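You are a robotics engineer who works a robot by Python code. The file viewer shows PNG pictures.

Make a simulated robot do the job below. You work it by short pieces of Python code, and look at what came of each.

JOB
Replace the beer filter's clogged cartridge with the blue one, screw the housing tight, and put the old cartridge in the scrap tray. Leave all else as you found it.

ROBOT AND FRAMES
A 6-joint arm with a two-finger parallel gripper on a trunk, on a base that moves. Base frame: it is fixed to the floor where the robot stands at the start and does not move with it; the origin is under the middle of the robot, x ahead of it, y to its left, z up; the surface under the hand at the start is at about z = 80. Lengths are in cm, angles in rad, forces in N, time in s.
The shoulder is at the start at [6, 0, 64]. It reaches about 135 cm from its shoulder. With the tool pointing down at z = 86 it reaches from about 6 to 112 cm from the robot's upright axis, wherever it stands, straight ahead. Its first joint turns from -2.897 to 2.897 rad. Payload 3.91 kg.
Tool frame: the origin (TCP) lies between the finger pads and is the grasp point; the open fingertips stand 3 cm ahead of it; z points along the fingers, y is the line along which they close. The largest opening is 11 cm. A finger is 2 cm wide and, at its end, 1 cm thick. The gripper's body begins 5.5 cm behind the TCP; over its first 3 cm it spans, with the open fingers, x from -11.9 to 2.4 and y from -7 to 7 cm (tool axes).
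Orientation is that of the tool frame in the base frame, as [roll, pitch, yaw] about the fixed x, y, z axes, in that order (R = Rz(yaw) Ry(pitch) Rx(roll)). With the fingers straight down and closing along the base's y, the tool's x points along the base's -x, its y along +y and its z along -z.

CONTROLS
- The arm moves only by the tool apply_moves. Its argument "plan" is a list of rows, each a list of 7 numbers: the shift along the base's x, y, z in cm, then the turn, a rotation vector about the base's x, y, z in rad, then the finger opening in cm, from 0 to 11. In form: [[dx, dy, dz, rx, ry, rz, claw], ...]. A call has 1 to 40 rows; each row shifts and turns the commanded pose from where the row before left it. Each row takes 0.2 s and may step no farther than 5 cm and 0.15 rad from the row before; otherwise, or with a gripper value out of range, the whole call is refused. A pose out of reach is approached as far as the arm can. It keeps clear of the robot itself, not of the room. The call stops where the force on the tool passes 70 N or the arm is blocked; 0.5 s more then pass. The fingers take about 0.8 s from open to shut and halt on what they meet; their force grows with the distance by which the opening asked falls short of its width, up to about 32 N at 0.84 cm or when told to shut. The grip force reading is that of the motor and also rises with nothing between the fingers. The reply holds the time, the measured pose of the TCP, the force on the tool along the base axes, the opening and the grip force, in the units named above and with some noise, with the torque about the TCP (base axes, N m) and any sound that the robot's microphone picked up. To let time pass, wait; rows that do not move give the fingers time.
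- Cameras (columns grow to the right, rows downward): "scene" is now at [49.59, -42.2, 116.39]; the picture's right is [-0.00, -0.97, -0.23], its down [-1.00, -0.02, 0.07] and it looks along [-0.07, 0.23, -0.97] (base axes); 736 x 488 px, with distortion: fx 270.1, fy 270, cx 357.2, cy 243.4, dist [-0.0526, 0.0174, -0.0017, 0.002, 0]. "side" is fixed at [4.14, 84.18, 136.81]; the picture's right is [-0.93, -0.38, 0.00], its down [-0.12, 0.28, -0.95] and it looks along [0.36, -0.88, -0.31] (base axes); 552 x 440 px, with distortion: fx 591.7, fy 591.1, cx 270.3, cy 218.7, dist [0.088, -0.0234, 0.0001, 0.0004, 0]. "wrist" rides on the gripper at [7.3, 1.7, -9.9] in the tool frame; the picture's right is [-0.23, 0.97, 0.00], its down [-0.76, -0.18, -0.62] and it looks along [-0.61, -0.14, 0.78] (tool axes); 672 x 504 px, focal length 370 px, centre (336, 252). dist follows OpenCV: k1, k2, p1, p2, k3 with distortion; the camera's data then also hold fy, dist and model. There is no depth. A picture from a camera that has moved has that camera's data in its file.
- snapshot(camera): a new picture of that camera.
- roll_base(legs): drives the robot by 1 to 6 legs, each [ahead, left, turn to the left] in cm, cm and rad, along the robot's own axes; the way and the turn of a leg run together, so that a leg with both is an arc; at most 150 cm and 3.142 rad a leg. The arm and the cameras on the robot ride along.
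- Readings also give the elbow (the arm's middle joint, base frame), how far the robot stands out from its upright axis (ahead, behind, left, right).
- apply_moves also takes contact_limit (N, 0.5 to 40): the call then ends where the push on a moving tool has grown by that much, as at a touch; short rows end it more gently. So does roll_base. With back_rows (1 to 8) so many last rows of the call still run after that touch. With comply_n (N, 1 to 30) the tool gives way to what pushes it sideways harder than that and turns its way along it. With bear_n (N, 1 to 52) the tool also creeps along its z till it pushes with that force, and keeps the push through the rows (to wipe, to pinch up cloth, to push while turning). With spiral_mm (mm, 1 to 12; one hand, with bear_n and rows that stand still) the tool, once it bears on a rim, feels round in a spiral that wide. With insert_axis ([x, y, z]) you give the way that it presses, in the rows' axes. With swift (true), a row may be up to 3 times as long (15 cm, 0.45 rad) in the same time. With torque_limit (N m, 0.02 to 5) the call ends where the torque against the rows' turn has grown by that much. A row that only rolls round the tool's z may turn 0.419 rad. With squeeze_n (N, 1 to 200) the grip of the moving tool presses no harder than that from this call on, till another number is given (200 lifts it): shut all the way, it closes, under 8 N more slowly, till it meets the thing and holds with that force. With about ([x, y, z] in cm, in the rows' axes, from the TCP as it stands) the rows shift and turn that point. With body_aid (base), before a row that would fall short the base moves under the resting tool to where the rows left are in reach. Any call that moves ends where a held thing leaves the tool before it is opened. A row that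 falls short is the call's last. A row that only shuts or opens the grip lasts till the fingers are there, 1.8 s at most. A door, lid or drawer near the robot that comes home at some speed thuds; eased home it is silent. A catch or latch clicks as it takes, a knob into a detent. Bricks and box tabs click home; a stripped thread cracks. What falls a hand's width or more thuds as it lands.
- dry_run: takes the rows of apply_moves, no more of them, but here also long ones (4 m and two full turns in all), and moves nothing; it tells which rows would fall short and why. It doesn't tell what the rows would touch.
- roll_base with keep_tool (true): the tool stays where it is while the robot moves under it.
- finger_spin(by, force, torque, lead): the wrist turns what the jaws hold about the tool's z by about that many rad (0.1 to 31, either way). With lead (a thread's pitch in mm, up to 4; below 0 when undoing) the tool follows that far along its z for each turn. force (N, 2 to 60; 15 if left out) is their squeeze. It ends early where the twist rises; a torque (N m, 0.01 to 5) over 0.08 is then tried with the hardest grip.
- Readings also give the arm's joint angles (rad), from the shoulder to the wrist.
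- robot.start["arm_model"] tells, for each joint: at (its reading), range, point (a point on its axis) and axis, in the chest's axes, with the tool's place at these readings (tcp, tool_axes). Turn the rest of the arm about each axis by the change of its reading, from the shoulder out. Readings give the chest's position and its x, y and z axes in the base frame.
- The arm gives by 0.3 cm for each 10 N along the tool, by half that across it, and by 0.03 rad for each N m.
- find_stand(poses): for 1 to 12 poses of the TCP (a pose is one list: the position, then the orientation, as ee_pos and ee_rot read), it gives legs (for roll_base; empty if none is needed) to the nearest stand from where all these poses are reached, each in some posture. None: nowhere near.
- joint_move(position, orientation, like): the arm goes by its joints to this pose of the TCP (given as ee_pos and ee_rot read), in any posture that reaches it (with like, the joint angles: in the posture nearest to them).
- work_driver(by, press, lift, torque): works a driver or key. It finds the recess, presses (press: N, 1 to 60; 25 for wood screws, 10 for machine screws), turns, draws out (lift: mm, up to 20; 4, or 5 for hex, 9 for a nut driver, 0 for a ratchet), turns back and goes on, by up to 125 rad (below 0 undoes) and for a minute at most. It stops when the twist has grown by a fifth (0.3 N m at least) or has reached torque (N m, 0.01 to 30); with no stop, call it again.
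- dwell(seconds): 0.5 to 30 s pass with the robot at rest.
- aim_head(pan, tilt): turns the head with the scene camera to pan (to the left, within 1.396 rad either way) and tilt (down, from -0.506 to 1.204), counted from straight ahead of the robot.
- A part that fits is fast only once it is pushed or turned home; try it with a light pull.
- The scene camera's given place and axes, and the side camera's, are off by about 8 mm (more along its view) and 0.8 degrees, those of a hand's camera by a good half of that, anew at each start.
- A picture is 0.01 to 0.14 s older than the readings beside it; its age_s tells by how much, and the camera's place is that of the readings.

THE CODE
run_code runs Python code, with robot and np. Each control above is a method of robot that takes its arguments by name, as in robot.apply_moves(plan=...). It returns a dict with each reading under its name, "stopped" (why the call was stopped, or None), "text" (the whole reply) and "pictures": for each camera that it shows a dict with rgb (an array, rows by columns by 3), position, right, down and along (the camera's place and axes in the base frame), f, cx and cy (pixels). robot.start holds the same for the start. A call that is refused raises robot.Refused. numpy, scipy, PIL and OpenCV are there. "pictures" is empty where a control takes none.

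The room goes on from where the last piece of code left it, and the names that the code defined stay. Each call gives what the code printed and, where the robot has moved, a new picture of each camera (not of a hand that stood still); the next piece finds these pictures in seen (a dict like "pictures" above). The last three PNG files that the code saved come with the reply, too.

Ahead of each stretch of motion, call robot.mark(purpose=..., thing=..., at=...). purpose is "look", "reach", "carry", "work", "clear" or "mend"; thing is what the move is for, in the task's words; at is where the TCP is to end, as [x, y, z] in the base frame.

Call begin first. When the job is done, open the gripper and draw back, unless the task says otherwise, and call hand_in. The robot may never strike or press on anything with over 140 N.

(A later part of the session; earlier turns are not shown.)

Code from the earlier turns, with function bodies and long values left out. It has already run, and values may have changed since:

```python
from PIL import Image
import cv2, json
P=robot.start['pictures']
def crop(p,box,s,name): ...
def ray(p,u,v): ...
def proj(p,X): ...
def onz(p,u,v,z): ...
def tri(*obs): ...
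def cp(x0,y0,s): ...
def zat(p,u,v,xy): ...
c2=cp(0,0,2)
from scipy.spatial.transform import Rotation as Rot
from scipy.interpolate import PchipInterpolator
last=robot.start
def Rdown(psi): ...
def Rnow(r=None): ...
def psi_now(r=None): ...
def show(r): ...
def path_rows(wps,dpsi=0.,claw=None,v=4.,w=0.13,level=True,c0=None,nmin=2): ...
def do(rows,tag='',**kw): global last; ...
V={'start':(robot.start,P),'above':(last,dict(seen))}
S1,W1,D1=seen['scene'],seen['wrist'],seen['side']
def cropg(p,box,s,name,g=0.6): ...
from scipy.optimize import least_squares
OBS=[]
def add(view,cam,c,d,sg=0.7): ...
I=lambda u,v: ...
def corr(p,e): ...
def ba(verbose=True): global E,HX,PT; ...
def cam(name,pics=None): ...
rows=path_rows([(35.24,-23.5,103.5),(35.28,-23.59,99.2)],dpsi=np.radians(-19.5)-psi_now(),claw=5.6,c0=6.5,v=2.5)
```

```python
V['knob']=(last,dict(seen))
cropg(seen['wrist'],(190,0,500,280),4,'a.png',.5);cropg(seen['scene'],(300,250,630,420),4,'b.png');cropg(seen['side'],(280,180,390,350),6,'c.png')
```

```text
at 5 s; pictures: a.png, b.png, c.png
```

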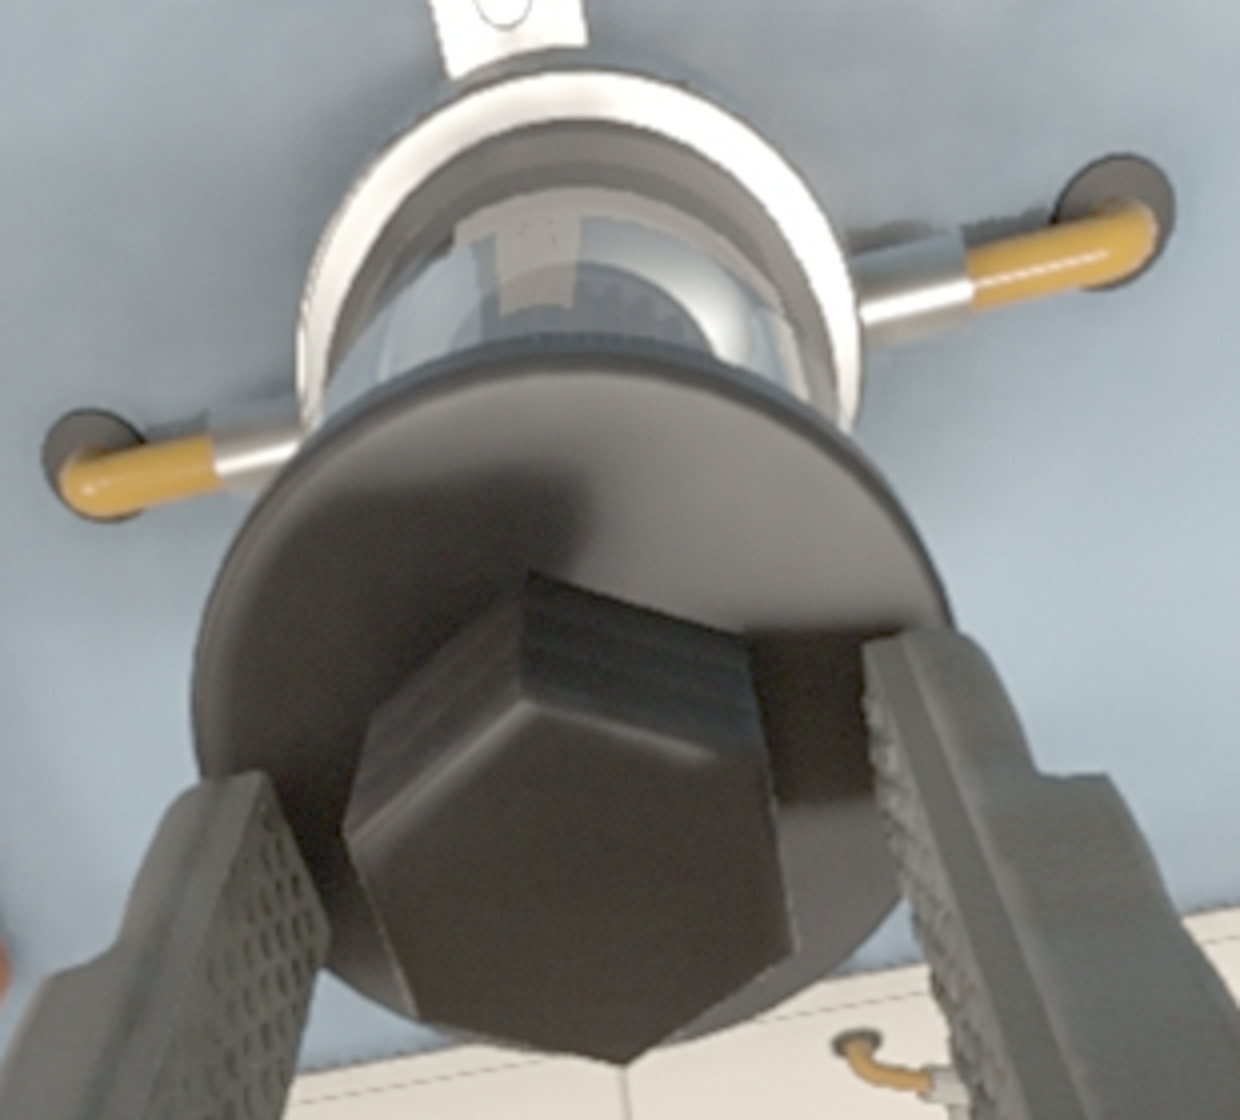

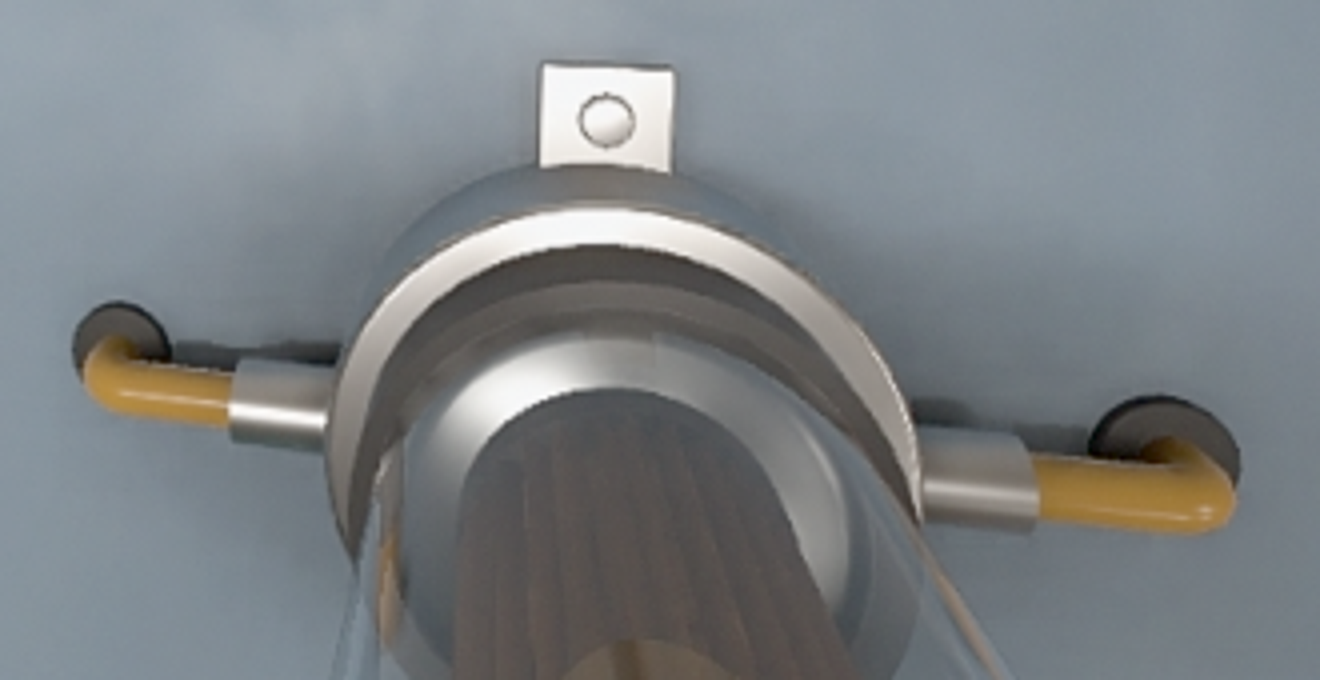

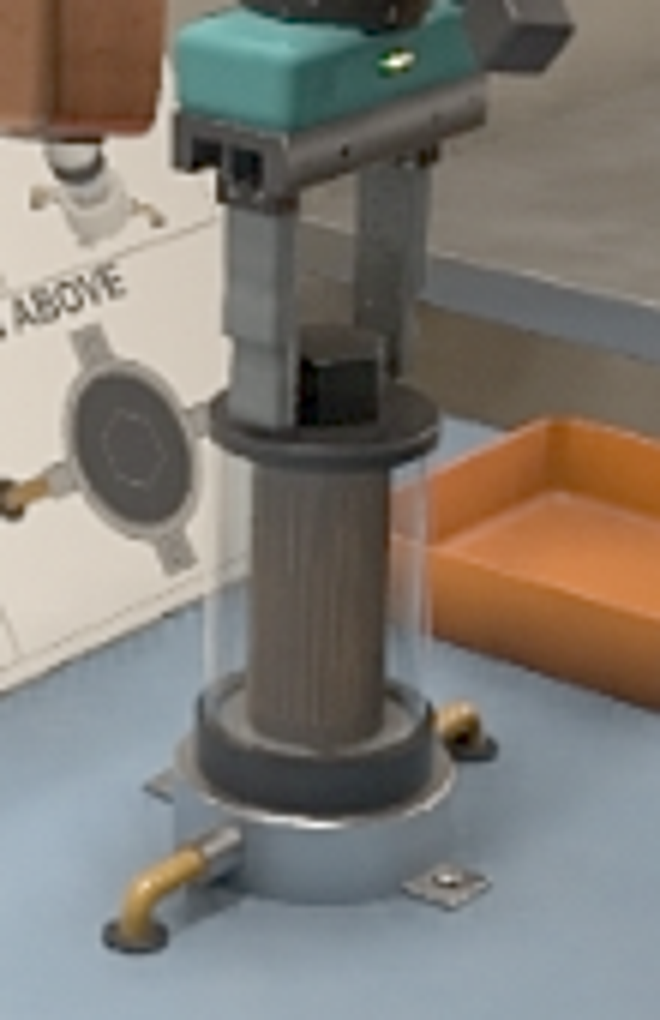

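```python
add('knob','wrist',cp(190,0,4),dict(h0=(625,1067),h1=(798,950),h2=(772,775),h3=(527,699),h4=(343,832),h5=(416,1017),b3=(530,568),b2=(745,632),b4=(371,710),fL=(1115,221),fR=(98,465),tipNp=(264,771),tipNm=(329,934),tipPp=(864,646),tipPm=(875,818)))
add('knob','wrist',I,dict(cL=(570,214),cR=(150,290)),1.2)
add('knob','scene',cp(300,250,4),dict(fL=(121,349),fR=(1165,458),tabF=(606,121)))
add('knob','scene',I,dict(cL=(231,160.5)),1.)
add('knob','side',cp(280,180,6),dict(tipPo=(258,428)))
ba()
```

```text
rms 1.2856641459250624
{'scene': array([ 0.655,  0.564,  1.427, -0.009, -0.007,  0.002]), 'wrist': array([-0.007,  0.306,  0.443,  0.017, -0.002, -0.003]), 'side': array([-0.362, -0.128,  0.33 ,  0.004, -0.001, -0.009])}
hex [ 35.121 -23.511  98.119  95.758   2.037  -0.35 ] -20.03812556687817 [0.054 0.037 0.145 0.147 0.012 0.005] tip [0.94 2.98 0.06]
{'cL': array([ 55.45, -11.27,  80.3 ]), 'cR': array([ 41.32, -50.93,  80.08]), 'fL': array([ 38.28, -14.48,  80.01]), 'fR': array([ 31.74, -32.42,  80.01]), 'green': array([50.06,  6.63, 89.78]), 'tabF': array([ 40.23, -25.32,  80.29]), 'tabN': array([ 29.77, -21.58,  80.5 ])}
[(('start', 'scene', 'h4'), array([-2.1,  1.1])), (('start', 'wrist', 'tipNm'), array([-1.1,  3.4])), (('above', 'scene', 'h0'), array([ 0.6, -2.7])), (('above', 'wrist', 'h2'), array([-0.5, -2.1])), (('above', 'wrist', 'h3'), array([-0.8, -3.3])), (('above', 'wrist', 'b4'), array([ 2. , -2.6])), (('above', 'wrist', 'tipNp'), array([4.2, 0.2])), (('above', 'wrist', 'tipPm'), array([2. , 1.3])), (('knob', 'wrist', 'h0'), array([0.5, 2.1])), (('knob', 'wrist', 'h2'), array([-3.2, -7.6])), (('knob', 'wrist', 'h3'), array([-2. , -5.3])), (('knob', 'wrist', 'b2'), array([-2.1,  1.2])), (('knob', 'wrist', 'b4'), array([2.9, 0.3])), (('knob', 'wrist', 'tipNm'),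 array([-0.3, -2.5])), (('knob', 'wrist', 'tipPm'), array([ 3.7, -0.5]))]
at 5 s; pictures: none, as the robot has not moved
```

```python
def still(n,claw): return [[0,0,0,0,0,0,claw]]*n
r=do(still(3,0),'grip knob');print(r['text'])
```

```text
{'stopped': None, 'clock': 5.6, 'ee_pos': [35.16, -23.54, 99.2], 'ee_rot': [3.139, -0.003, 2.802], 'ft_force': [-1.3, -0.3, 1.1], 'moment': [-0.02, -0.03, -0.03], 'width': 4.09, 'grasp_force': 32.0, 'joint angles': [0.679, -0.374, 0.0, 2.047, 0.002, 1.471, -0.339]} psi -19.5
['mean force: [-0.19, -0.51, 0.0]', "joints allow a turn about the tool's z of: [3.316, -2.618]"]
clock: 5.6
ee_pos: [35.16, -23.54, 99.2]
ee_rot: [3.139, -0.003, 2.802]
ft_force: [-1.3, -0.3, 1.1]
mean force: [-0.19, -0.51, 0.0]
moment: [-0.02, -0.03, -0.03]
width: 4.09
grasp_force: 32.0
joint angles: [0.679, -0.374, 0.0, 2.047, 0.002, 1.471, -0.339]
elbow: [-7.6, 10.91, 120.89]
joints allow a turn about the tool's z of: [3.316, -2.618]
robot x, y, heading: [0.2, -0.2, 0.0]
stands out: [48.4, 30.5, 30.5, 30.5]
chest position: [6.01, -0.04, 63.97]
chest axes: [[1.0, 0.0, -0.0011], [0.0, 1.0, 0.0002], [0.0011, -0.0002, 1.0]]
head pan, tilt: [0.23, 0.072]
at 6 s; pictures: scene, wrist, side
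```

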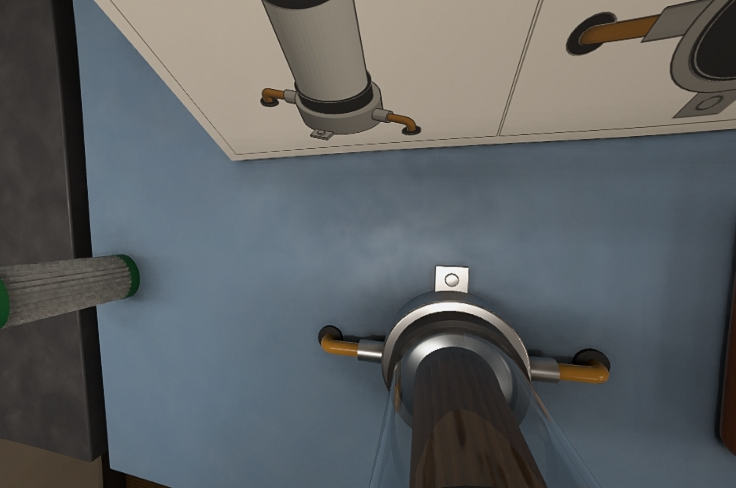

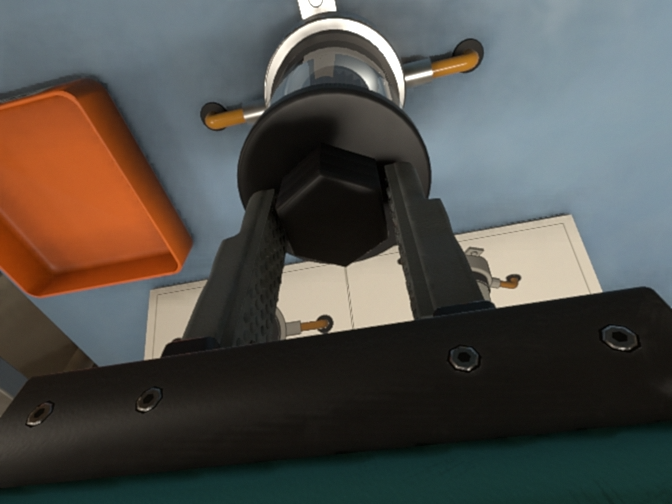

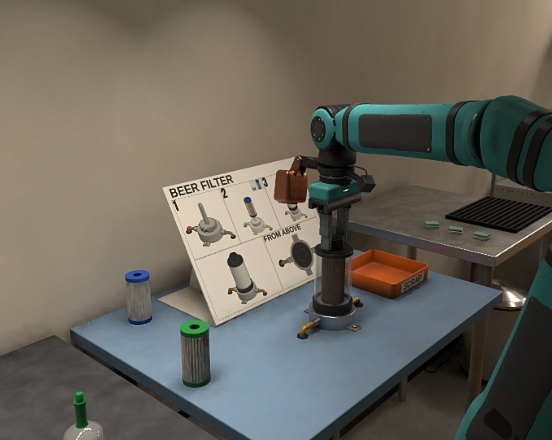

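```python
r=robot.snapshot(camera='wrist');print(r['text']);cropg(r['pictures']['wrist'],(190,0,500,280),4,'a.png',.5)
```

```text
taken
at 6 s; pictures: a.png
```

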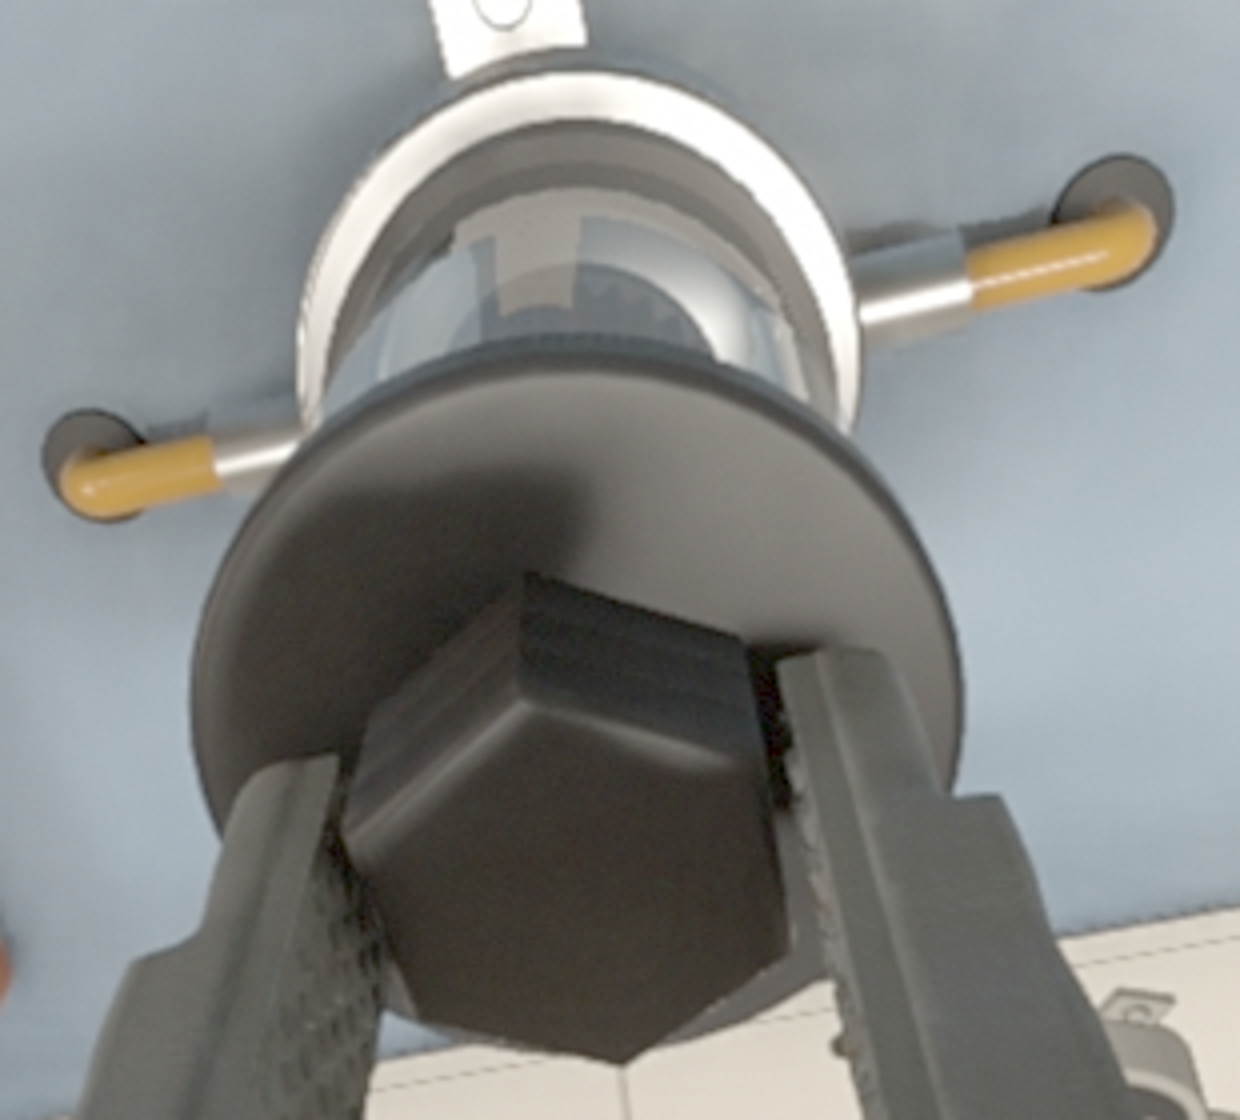

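```python
V['tight0']=(last,dict(seen))
robot.mark(purpose='work',thing='filter housing',at=[35.16,-23.54,99.5])
r=robot.finger_spin(by=-6.28,force=32,torque=2.5,lead=-3);last=r;print(r['text'])
```

```text
clock: 22.5
ee_pos: [35.26, -23.5, 99.71]
ee_rot: [-3.139, -0.014, 2.799]
ft_force: [-0.2, 0.7, -0.2]
mean force: [-0.53, -0.18, -1.08]
moment: [0.01, -0.01, 0.01]
width: 6.18
grasp_force: 0.1
joint angles: [0.675, -0.372, 0.0, 2.039, -0.005, 1.487, -0.332]
elbow: [-7.69, 10.72, 120.7]
robot x, y, heading: [0.2, -0.2, 0.0]
stands out: [48.4, 30.5, 30.5, 30.5]
chest position: [6.02, -0.03, 63.97]
chest axes: [[1.0, 0.0, -0.0012], [0.0, 1.0, 0.0002], [0.0012, -0.0002, 1.0]]
head pan, tilt: [0.23, 0.072]
fingers rolled: -6.283
strokes: 4
at 23 s; pictures: scene, wrist, side
```

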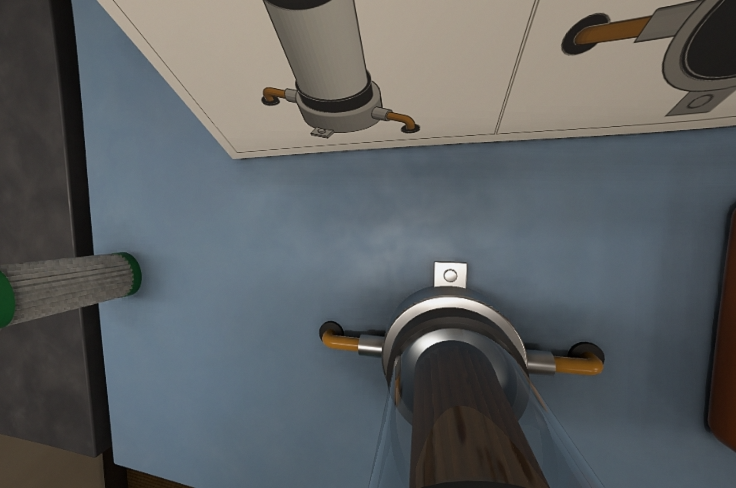

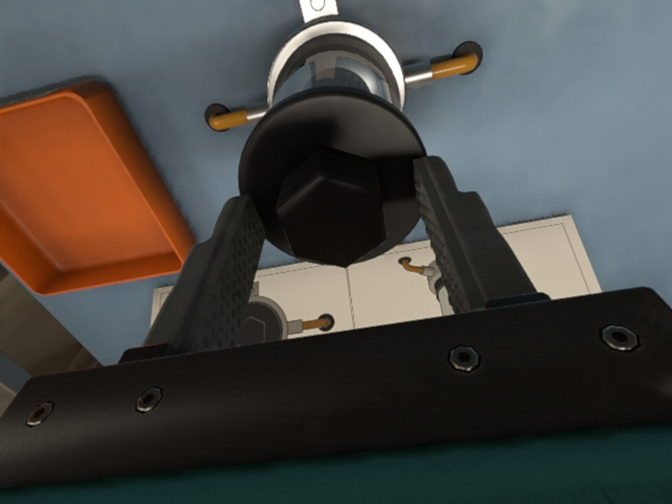

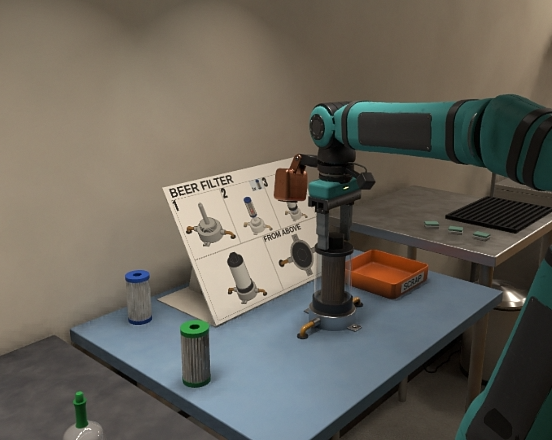

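```python
V['t1']=(last,dict(seen))
def sbs(ps,box,s,name,g=.6):
    ims=[np.array(Image.fromarray((255*(p['rgb']/255.)**g).astype(np.uint8)).crop(box).resize(((box[2]-box[0])*s,(box[3]-box[1])*s),Image.BICUBIC)) for p in ps]
    Image.fromarray(np.hstack(ims)).save(name)
sbs([V['knob'][1]['side'],seen['side']],(300,215,370,340),8,'a.png')
def shift(p,q,box):
    a=cv2.cvtColor(p['rgb'],cv2.COLOR_RGB2GRAY).astype(np.float32);b=cv2.cvtColor(q['rgb'],cv2.COLOR_RGB2GRAY).astype(np.float32)
    x0,y0,x1,y1=box;m=8
    A=cv2.resize(a[y0:y1,x0:x1],None,fx=10,fy=10,interpolation=cv2.INTER_CUBIC);B=cv2.resize(b[y0-m:y1+m,x0-m:x1+m],None,fx=10,fy=10,interpolation=cv2.INTER_CUBIC)
    res=cv2.matchTemplate(B,A,cv2.TM_CCOEFF_NORMED);_,mx,_,l=cv2.minMaxLoc(res);return round(l[0]/10-m,2),round(l[1]/10-m,2),round(mx,3)
print(shift(V['knob'][1]['side'],seen['side'],(313,250,355,260)),shift(V['knob'][1]['side'],seen['side'],(318,300,346,311)))
print('px per cm',np.diff(proj(cam('side'),[[35.2,-23.5,95],[35.2,-23.5,96]]),axis=0))
```

```text
(0.1, -1.7, 0.974) (0.2, -1.2, 0.866)
px per cm [[ 0.19614773 -4.69390919]]
at 23 s; pictures: a.png
```

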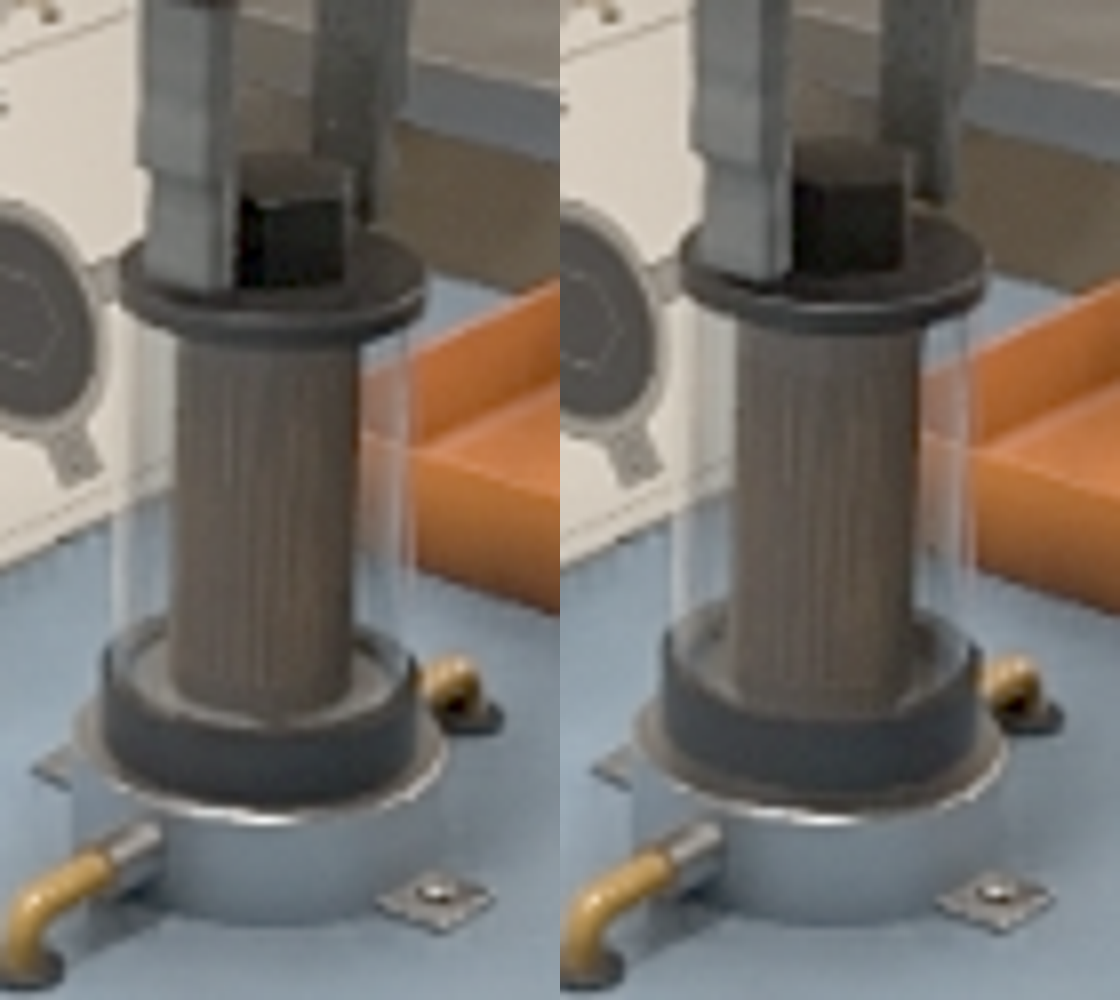

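```python
robot.mark(purpose='work',thing='filter housing',at=[35.16,-23.54,100.5])
r=robot.finger_spin(by=-19,force=32,torque=2.5,lead=-3.6);last=r;print(r['text'])
```

```text
clock: 58.6
ee_pos: [35.31, -23.62, 100.96]
ee_rot: [-3.128, 0.008, -1.202]
ft_force: [-0.7, -0.5, -1.2]
moment: [-0.03, 0.0, 0.0]
width: 4.09
grasp_force: 32.1
joint angles: [0.688, -0.375, 0.0, 2.018, 0.016, 1.496, -2.628]
elbow: [-7.41, 11.25, 120.62]
robot x, y, heading: [0.2, -0.2, 0.0]
stands out: [41.4, 30.5, 30.5, 33.7]
chest position: [6.02, -0.03, 63.97]
chest axes: [[1.0, 0.0, -0.0012], [0.0, 1.0, 0.0002], [0.0012, -0.0002, 1.0]]
head pan, tilt: [0.23, 0.072]
fingers rolled: -14.835
strokes: 6
stopped: it has come off its thread and is still held
at 59 s; pictures: scene, wrist, side
```

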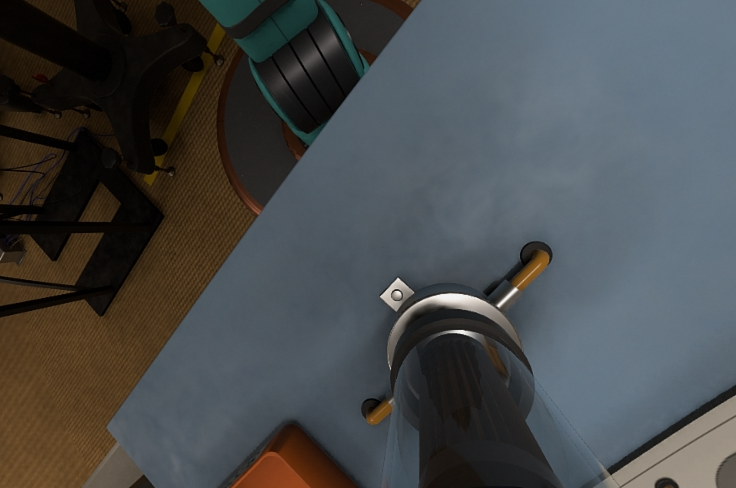

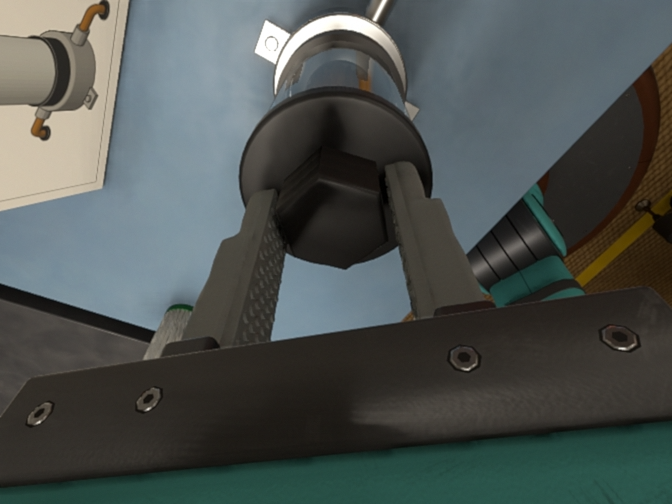

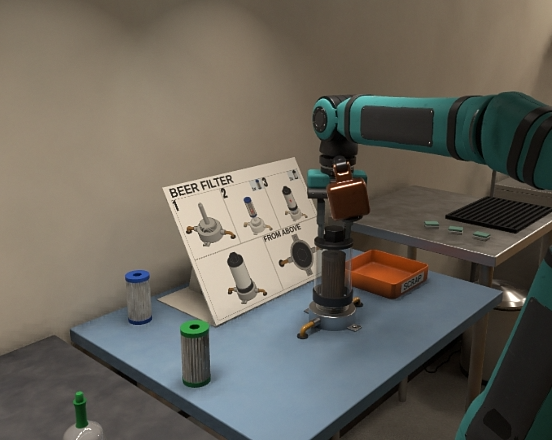

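```python
V['off']=(last,dict(seen))
robot.mark(purpose='carry',thing='filter housing',at=[31,-4,96.1])
def seq(segs):
    """rows for several segments, each (waypoints, dpsi, claw0, claw1, v), chained from the present pose"""
    global last
    keep=last;rows=[]
    for wps,dpsi,c0,c1,v in segs:
        rows+=path_rows(wps,dpsi=dpsi,claw=c1,c0=c0,v=v)
        last=dict(last,ee_pos=list(wps[-1]),ee_rot=list(Rdown(psi_now()+dpsi).as_euler('xyz')))
    last=keep;return rows
def flow(wps,psis,claws,v=4.,w=0.14,ease=2.):
    """one flowing path through waypoints, with the hand's turn (deg) and the opening given at each"""
    K=np.array([[*last['ee_pos'],psi_now(),claws[0]]]+[[*p,np.radians(a),c] for p,a,c in zip(wps,psis,claws[1:])])
    K[0,3]+=2*np.pi*np.round((K[1,3]-K[0,3])/(2*np.pi)) if abs(K[1,3]-K[0,3])>4 else 0
    cost=lambda d:np.maximum(np.linalg.norm(d[:,:3],axis=1)/v,np.abs(d[:,3])/w)+1e-9
    s=np.r_[0,np.cumsum(cost(np.diff(K,axis=0)))];f=PchipInterpolator(s/s[-1],K,axis=0)
    tt=np.linspace(0,1,600);L=np.r_[0,np.cumsum(cost(np.diff(f(tt),axis=0)))]
    n=2
    while True:
        k=np.arange(n)+.5;wt=np.minimum(1,np.minimum(k,n-k)/ease);wt/=wt.sum()
        if wt.max()*L[-1]<=1:break
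        n+=1
    u=np.r_[0,np.cumsum(wt)];X=f(np.interp(u*L[-1],L,tt))
    R0=Rnow();tilt=(Rdown(psi_now())*R0.inv()).as_rotvec()
    if np.linalg.norm(tilt)<0.005: tilt*=0
    Rs=[Rot.from_euler('z',X[i,3]-X[0,3])*Rot.from_rotvec(tilt*min(1,2*u[i]))*R0 for i in range(n+1)]
    return [[*map(float,X[i+1,:3]-X[i,:3]),*map(float,(Rs[i+1]*Rs[i].inv()).as_rotvec()),float(np.clip(X[i+1,4],0,11))] for i in range(n)]
rows=flow([(35.2,-23.55,112.5),(34.6,-20.5,115),(32,-8.5,112),(31,-4,104),(31,-4,97.2)],[100,88,45,10,0],[0]*6,v=3.2)
print(len(rows));print(robot.dry_run(plan=rows)['text'])
r=do(rows,'housing over spot')
if not r['stopped']:
    r=do([[0,0,-.25,0,0,0,0]]*7,'set housing',contact_limit=4)
```

```text
19
every row is in reach
{'stopped': None, 'clock': 62.9, 'ee_pos': [30.92, -3.88, 97.18], 'ee_rot': [-3.138, -0.004, 3.141], 'ft_force': [0.9, 0.3, -2.7], 'moment': [-0.02, 0.03, -0.01], 'width': 4.09, 'grasp_force': 31.8, 'joint angles': [0.154, -0.599, 0.0, 2.213, -0.005, 1.531, -0.152]} psi -0.0
["joints allow a turn about the tool's z of: [3.142, -2.793]"]
{'stopped': "stopped in row 6: the force on the tool changed by as much as was asked; the commanded pose now lies on the row's line, as far along as the tool got", 'clock': 64.6, 'ee_pos': [30.89, -3.89, 96.3], 'ee_rot': [-3.138, -0.004, 3.141], 'ft_force': [-0.3, -1.1, 0.9], 'moment': [0.05, -0.05, -0.02], 'width': 4.09, 'grasp_force': 31.9, 'joint angles': [0.154, -0.599, 0.0, 2.231, -0.003, 1.515, -0.155]} psi -0.0
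["joints allow a turn about the tool's z of: [3.142, -2.793]", "stopped in row 6: the force on the tool changed by as much as was asked; the commanded pose now lies on the row's line, as far along as the tool got"]
at 65 s; pictures: scene, wrist, side
```

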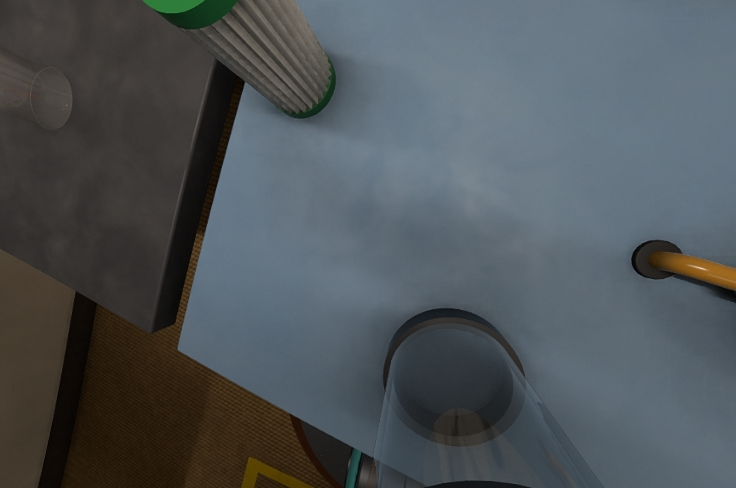

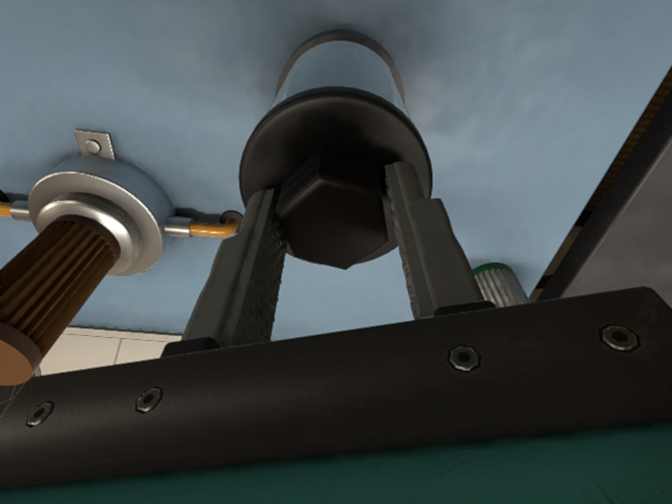

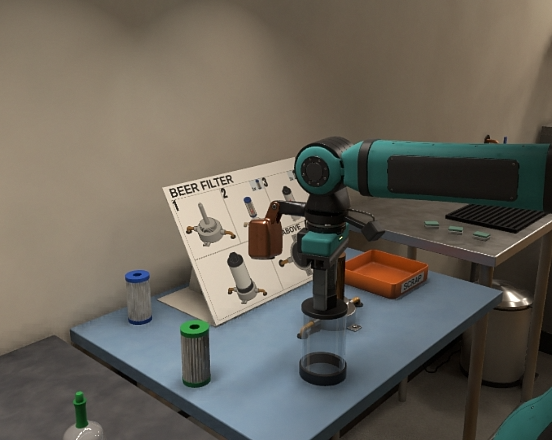

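```python
V['setdown']=(last,dict(seen));HOUSE=np.array(last['ee_pos'])
robot.mark(purpose='clear',thing='filter housing',at=[30.9,-3.9,100.5])
r=do(still(1,7.2),'open')
robot.mark(purpose='reach',thing='old cartridge',at=[35.16,-23.54,94])
rows=flow([(30.9,-3.95,100),(32,-9,102.5),(35.16,-23.54,101)],[0,-4,-19],[7.2]*4,v=3.5)
r=do(rows,'over old')
```

```text
{'stopped': None, 'clock': 65.4, 'ee_pos': [30.92, -3.88, 96.27], 'ee_rot': [-3.138, -0.004, 3.141], 'ft_force': [0.0, -0.1, -0.3], 'moment': [-0.02, -0.02, 0.02], 'width': 7.17, 'grasp_force': 0.0, 'joint angles': [0.154, -0.599, 0.0, 2.231, -0.003, 1.513, -0.154]} psi -0.0
['mean force: [0.33, 0.23, -0.5]', "joints allow a turn about the tool's z of: [3.142, -2.793]"]
{'stopped': None, 'clock': 67.9, 'ee_pos': [35.22, -23.57, 100.92], 'ee_rot': [-3.14, -0.001, 2.813], 'ft_force': [0.0, 0.7, -0.1], 'moment': [-0.01, -0.01, 0.0], 'width': 7.17, 'grasp_force': 0.1, 'joint angles': [0.681, -0.375, 0.0, 2.016, 0.0, 1.501, -0.351]} psi -18.8
["joints allow a turn about the tool's z of: [3.316, -2.618]"]
at 68 s; pictures: scene, wrist, side
```

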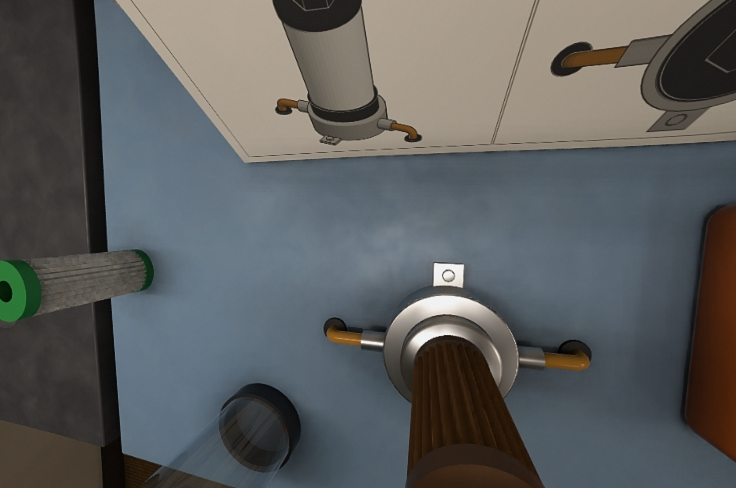

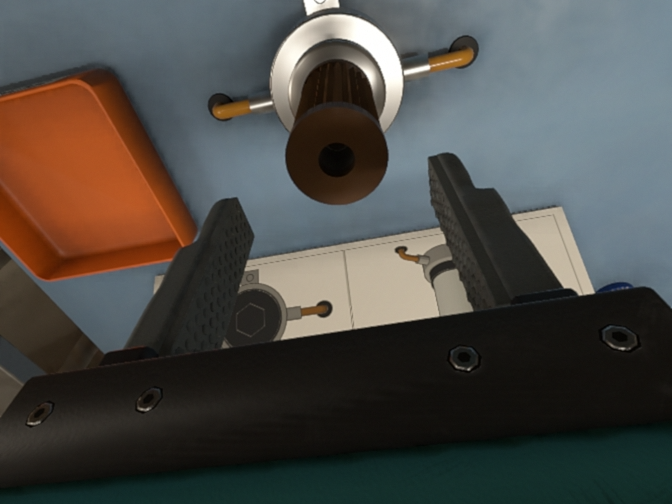

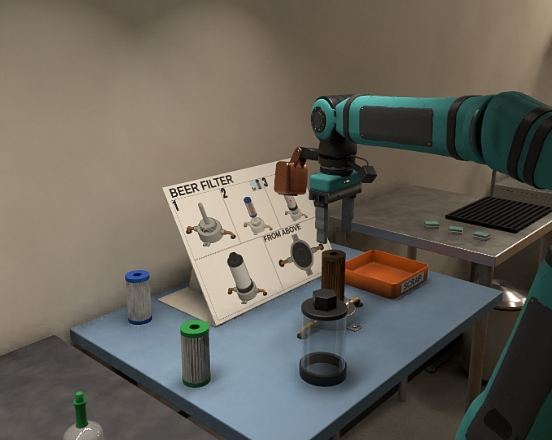

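```python
V['old']=(last,dict(seen))
cropg(seen['wrist'],(190,0,500,280),4,'a.png',.5);cropg(seen['side'],(280,220,440,390),6,'c.png')
sbs([V['off'][1]['scene'],seen['scene']],(310,230,600,440),3,'b.png')
print(tri((cam('wrist'),337,160),(cam('side'),334,252.5)))
for q in [(855,588),(1130,715),(1005,948),(755,825)]: print('tray',onz(cam('scene',P),*c2(*q),84).round(1))
```

```text
(array([ 35.08, -23.52,  94.69]), [0.0, 0.0])
tray [ 40.7 -43.1  84. ]
tray [ 34.6 -57.4  84. ]
tray [ 19.8 -52.1  84. ]
tray [ 25.1 -37.5  84. ]
at 68 s; pictures: a.png, c.png, b.png
```

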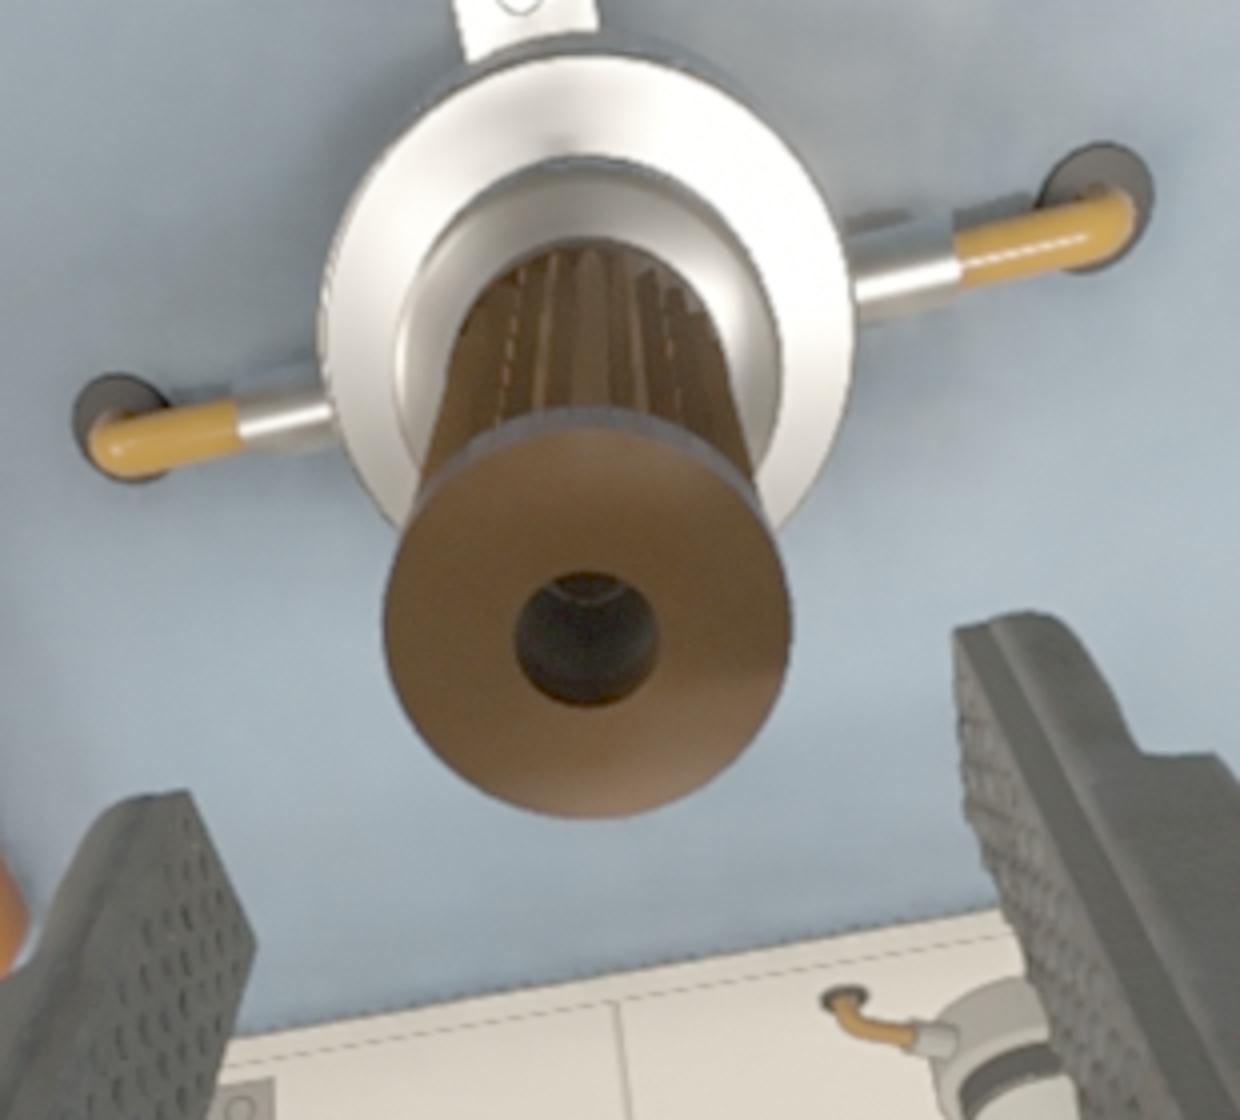

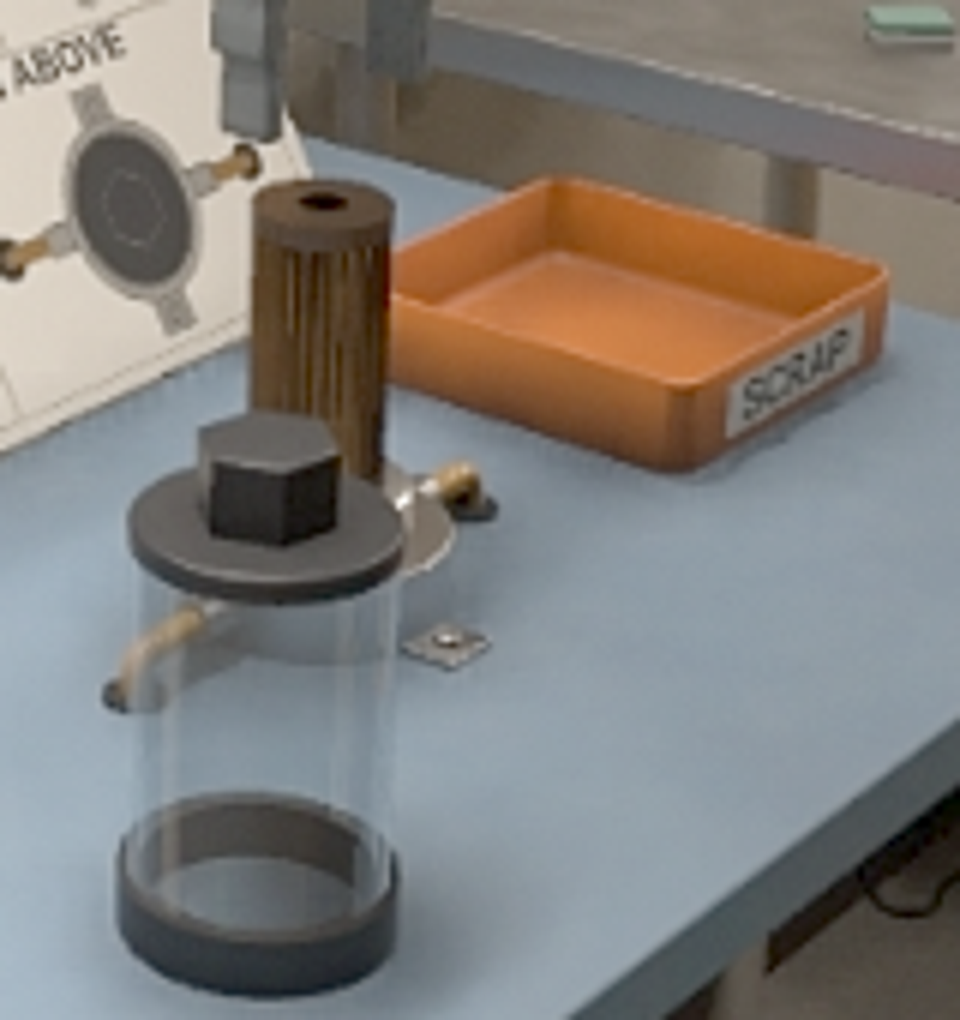

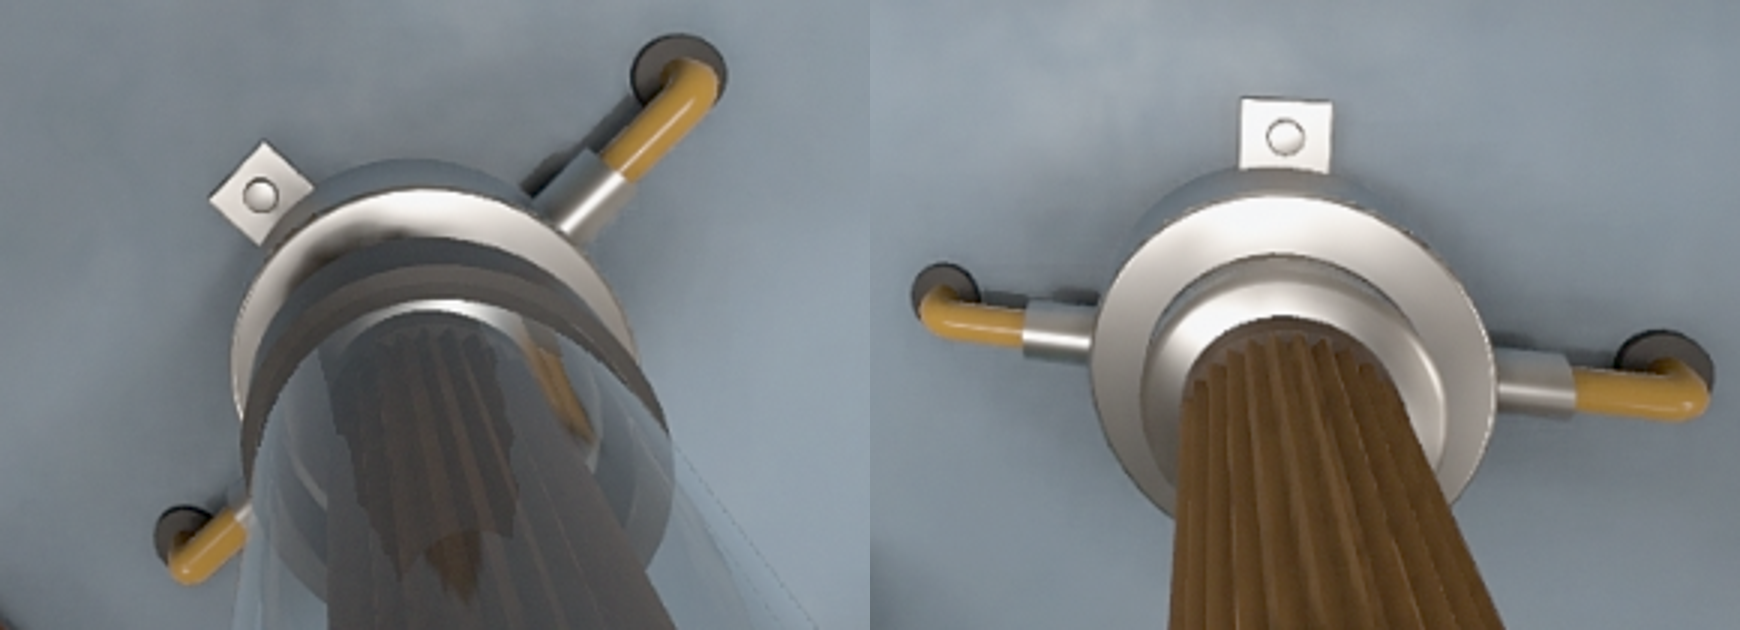

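```python
robot.mark(purpose='reach',thing='old cartridge',at=[35.14,-23.53,93.7])
r=do(flow([(35.14,-23.53,93.7)],[-19],[7.2,6.4],v=2.6),'at old')
r=do(still(1,0),'grip old',squeeze_n=25)
```

```text
{'stopped': None, 'clock': 69.4, 'ee_pos': [35.12, -23.47, 93.75], 'ee_rot': [-3.139, -0.005, 2.804], 'ft_force': [0.5, 0.4, -0.3], 'moment': [0.01, -0.02, 0.0], 'width': 6.5, 'grasp_force': 0.1, 'joint angles': [0.679, -0.368, 0.0, 2.143, -0.003, 1.37, -0.34]} psi -19.3
["joints allow a turn about the tool's z of: [3.316, -2.618]"]
{'stopped': None, 'clock': 70.5, 'ee_pos': [35.07, -23.46, 93.74], 'ee_rot': [-3.14, 0.001, 2.803], 'ft_force': [1.2, 1.1, 0.3], 'moment': [0.04, -0.01, 0.01], 'width': 4.76, 'grasp_force': 24.7, 'joint angles': [0.681, -0.37, 0.0, 2.145, 0.0, 1.367, -0.344]} psi -19.4
['mean force: [0.37, 0.4, 0.18]', "joints allow a turn about the tool's z of: [3.316, -2.618]"]
at 71 s; pictures: scene, wrist, side
```

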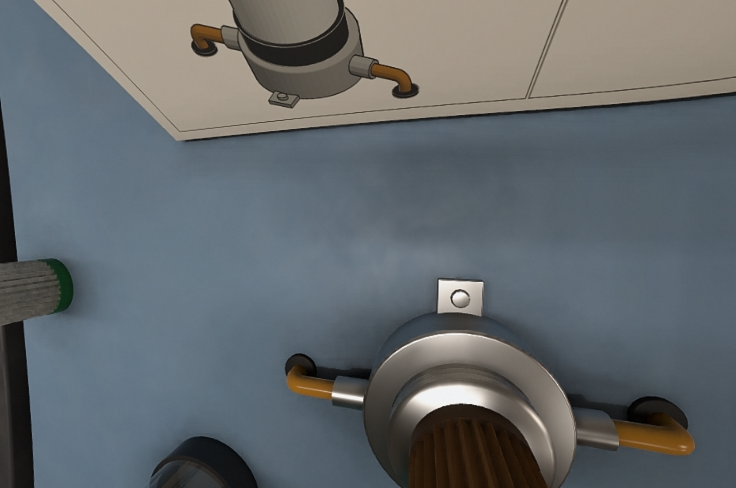

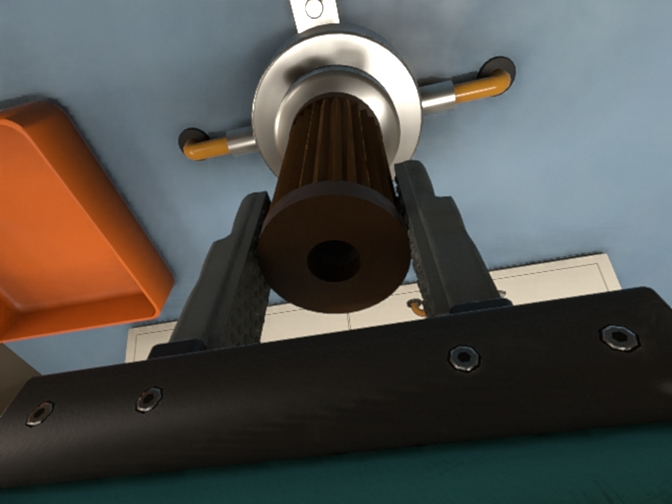

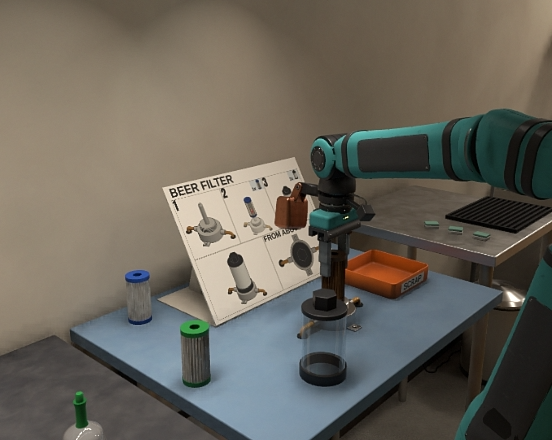

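```python
V['oldgrip']=(last,dict(seen))
robot.mark(purpose='carry',thing='old cartridge',at=[30,-47.5,89.4])
r=do([[0,0,d,0,0,0,0] for d in (.3,.6,1,1.5,2,2,2,1.2,.4)],'old up')
```

```text
{'stopped': None, 'clock': 72.7, 'ee_pos': [35.21, -23.62, 104.73], 'ee_rot': [-3.14, 0.001, 2.803], 'ft_force': [-0.1, -0.1, -0.9], 'moment': [0.0, 0.0, 0.04], 'width': 4.76, 'grasp_force': 24.8, 'joint angles': [0.682, -0.374, 0.0, 1.948, -0.002, 1.566, -0.344]} psi -19.4
["joints allow a turn about the tool's z of: [3.316, -2.618]"]
at 73 s; pictures: scene, wrist, side
```

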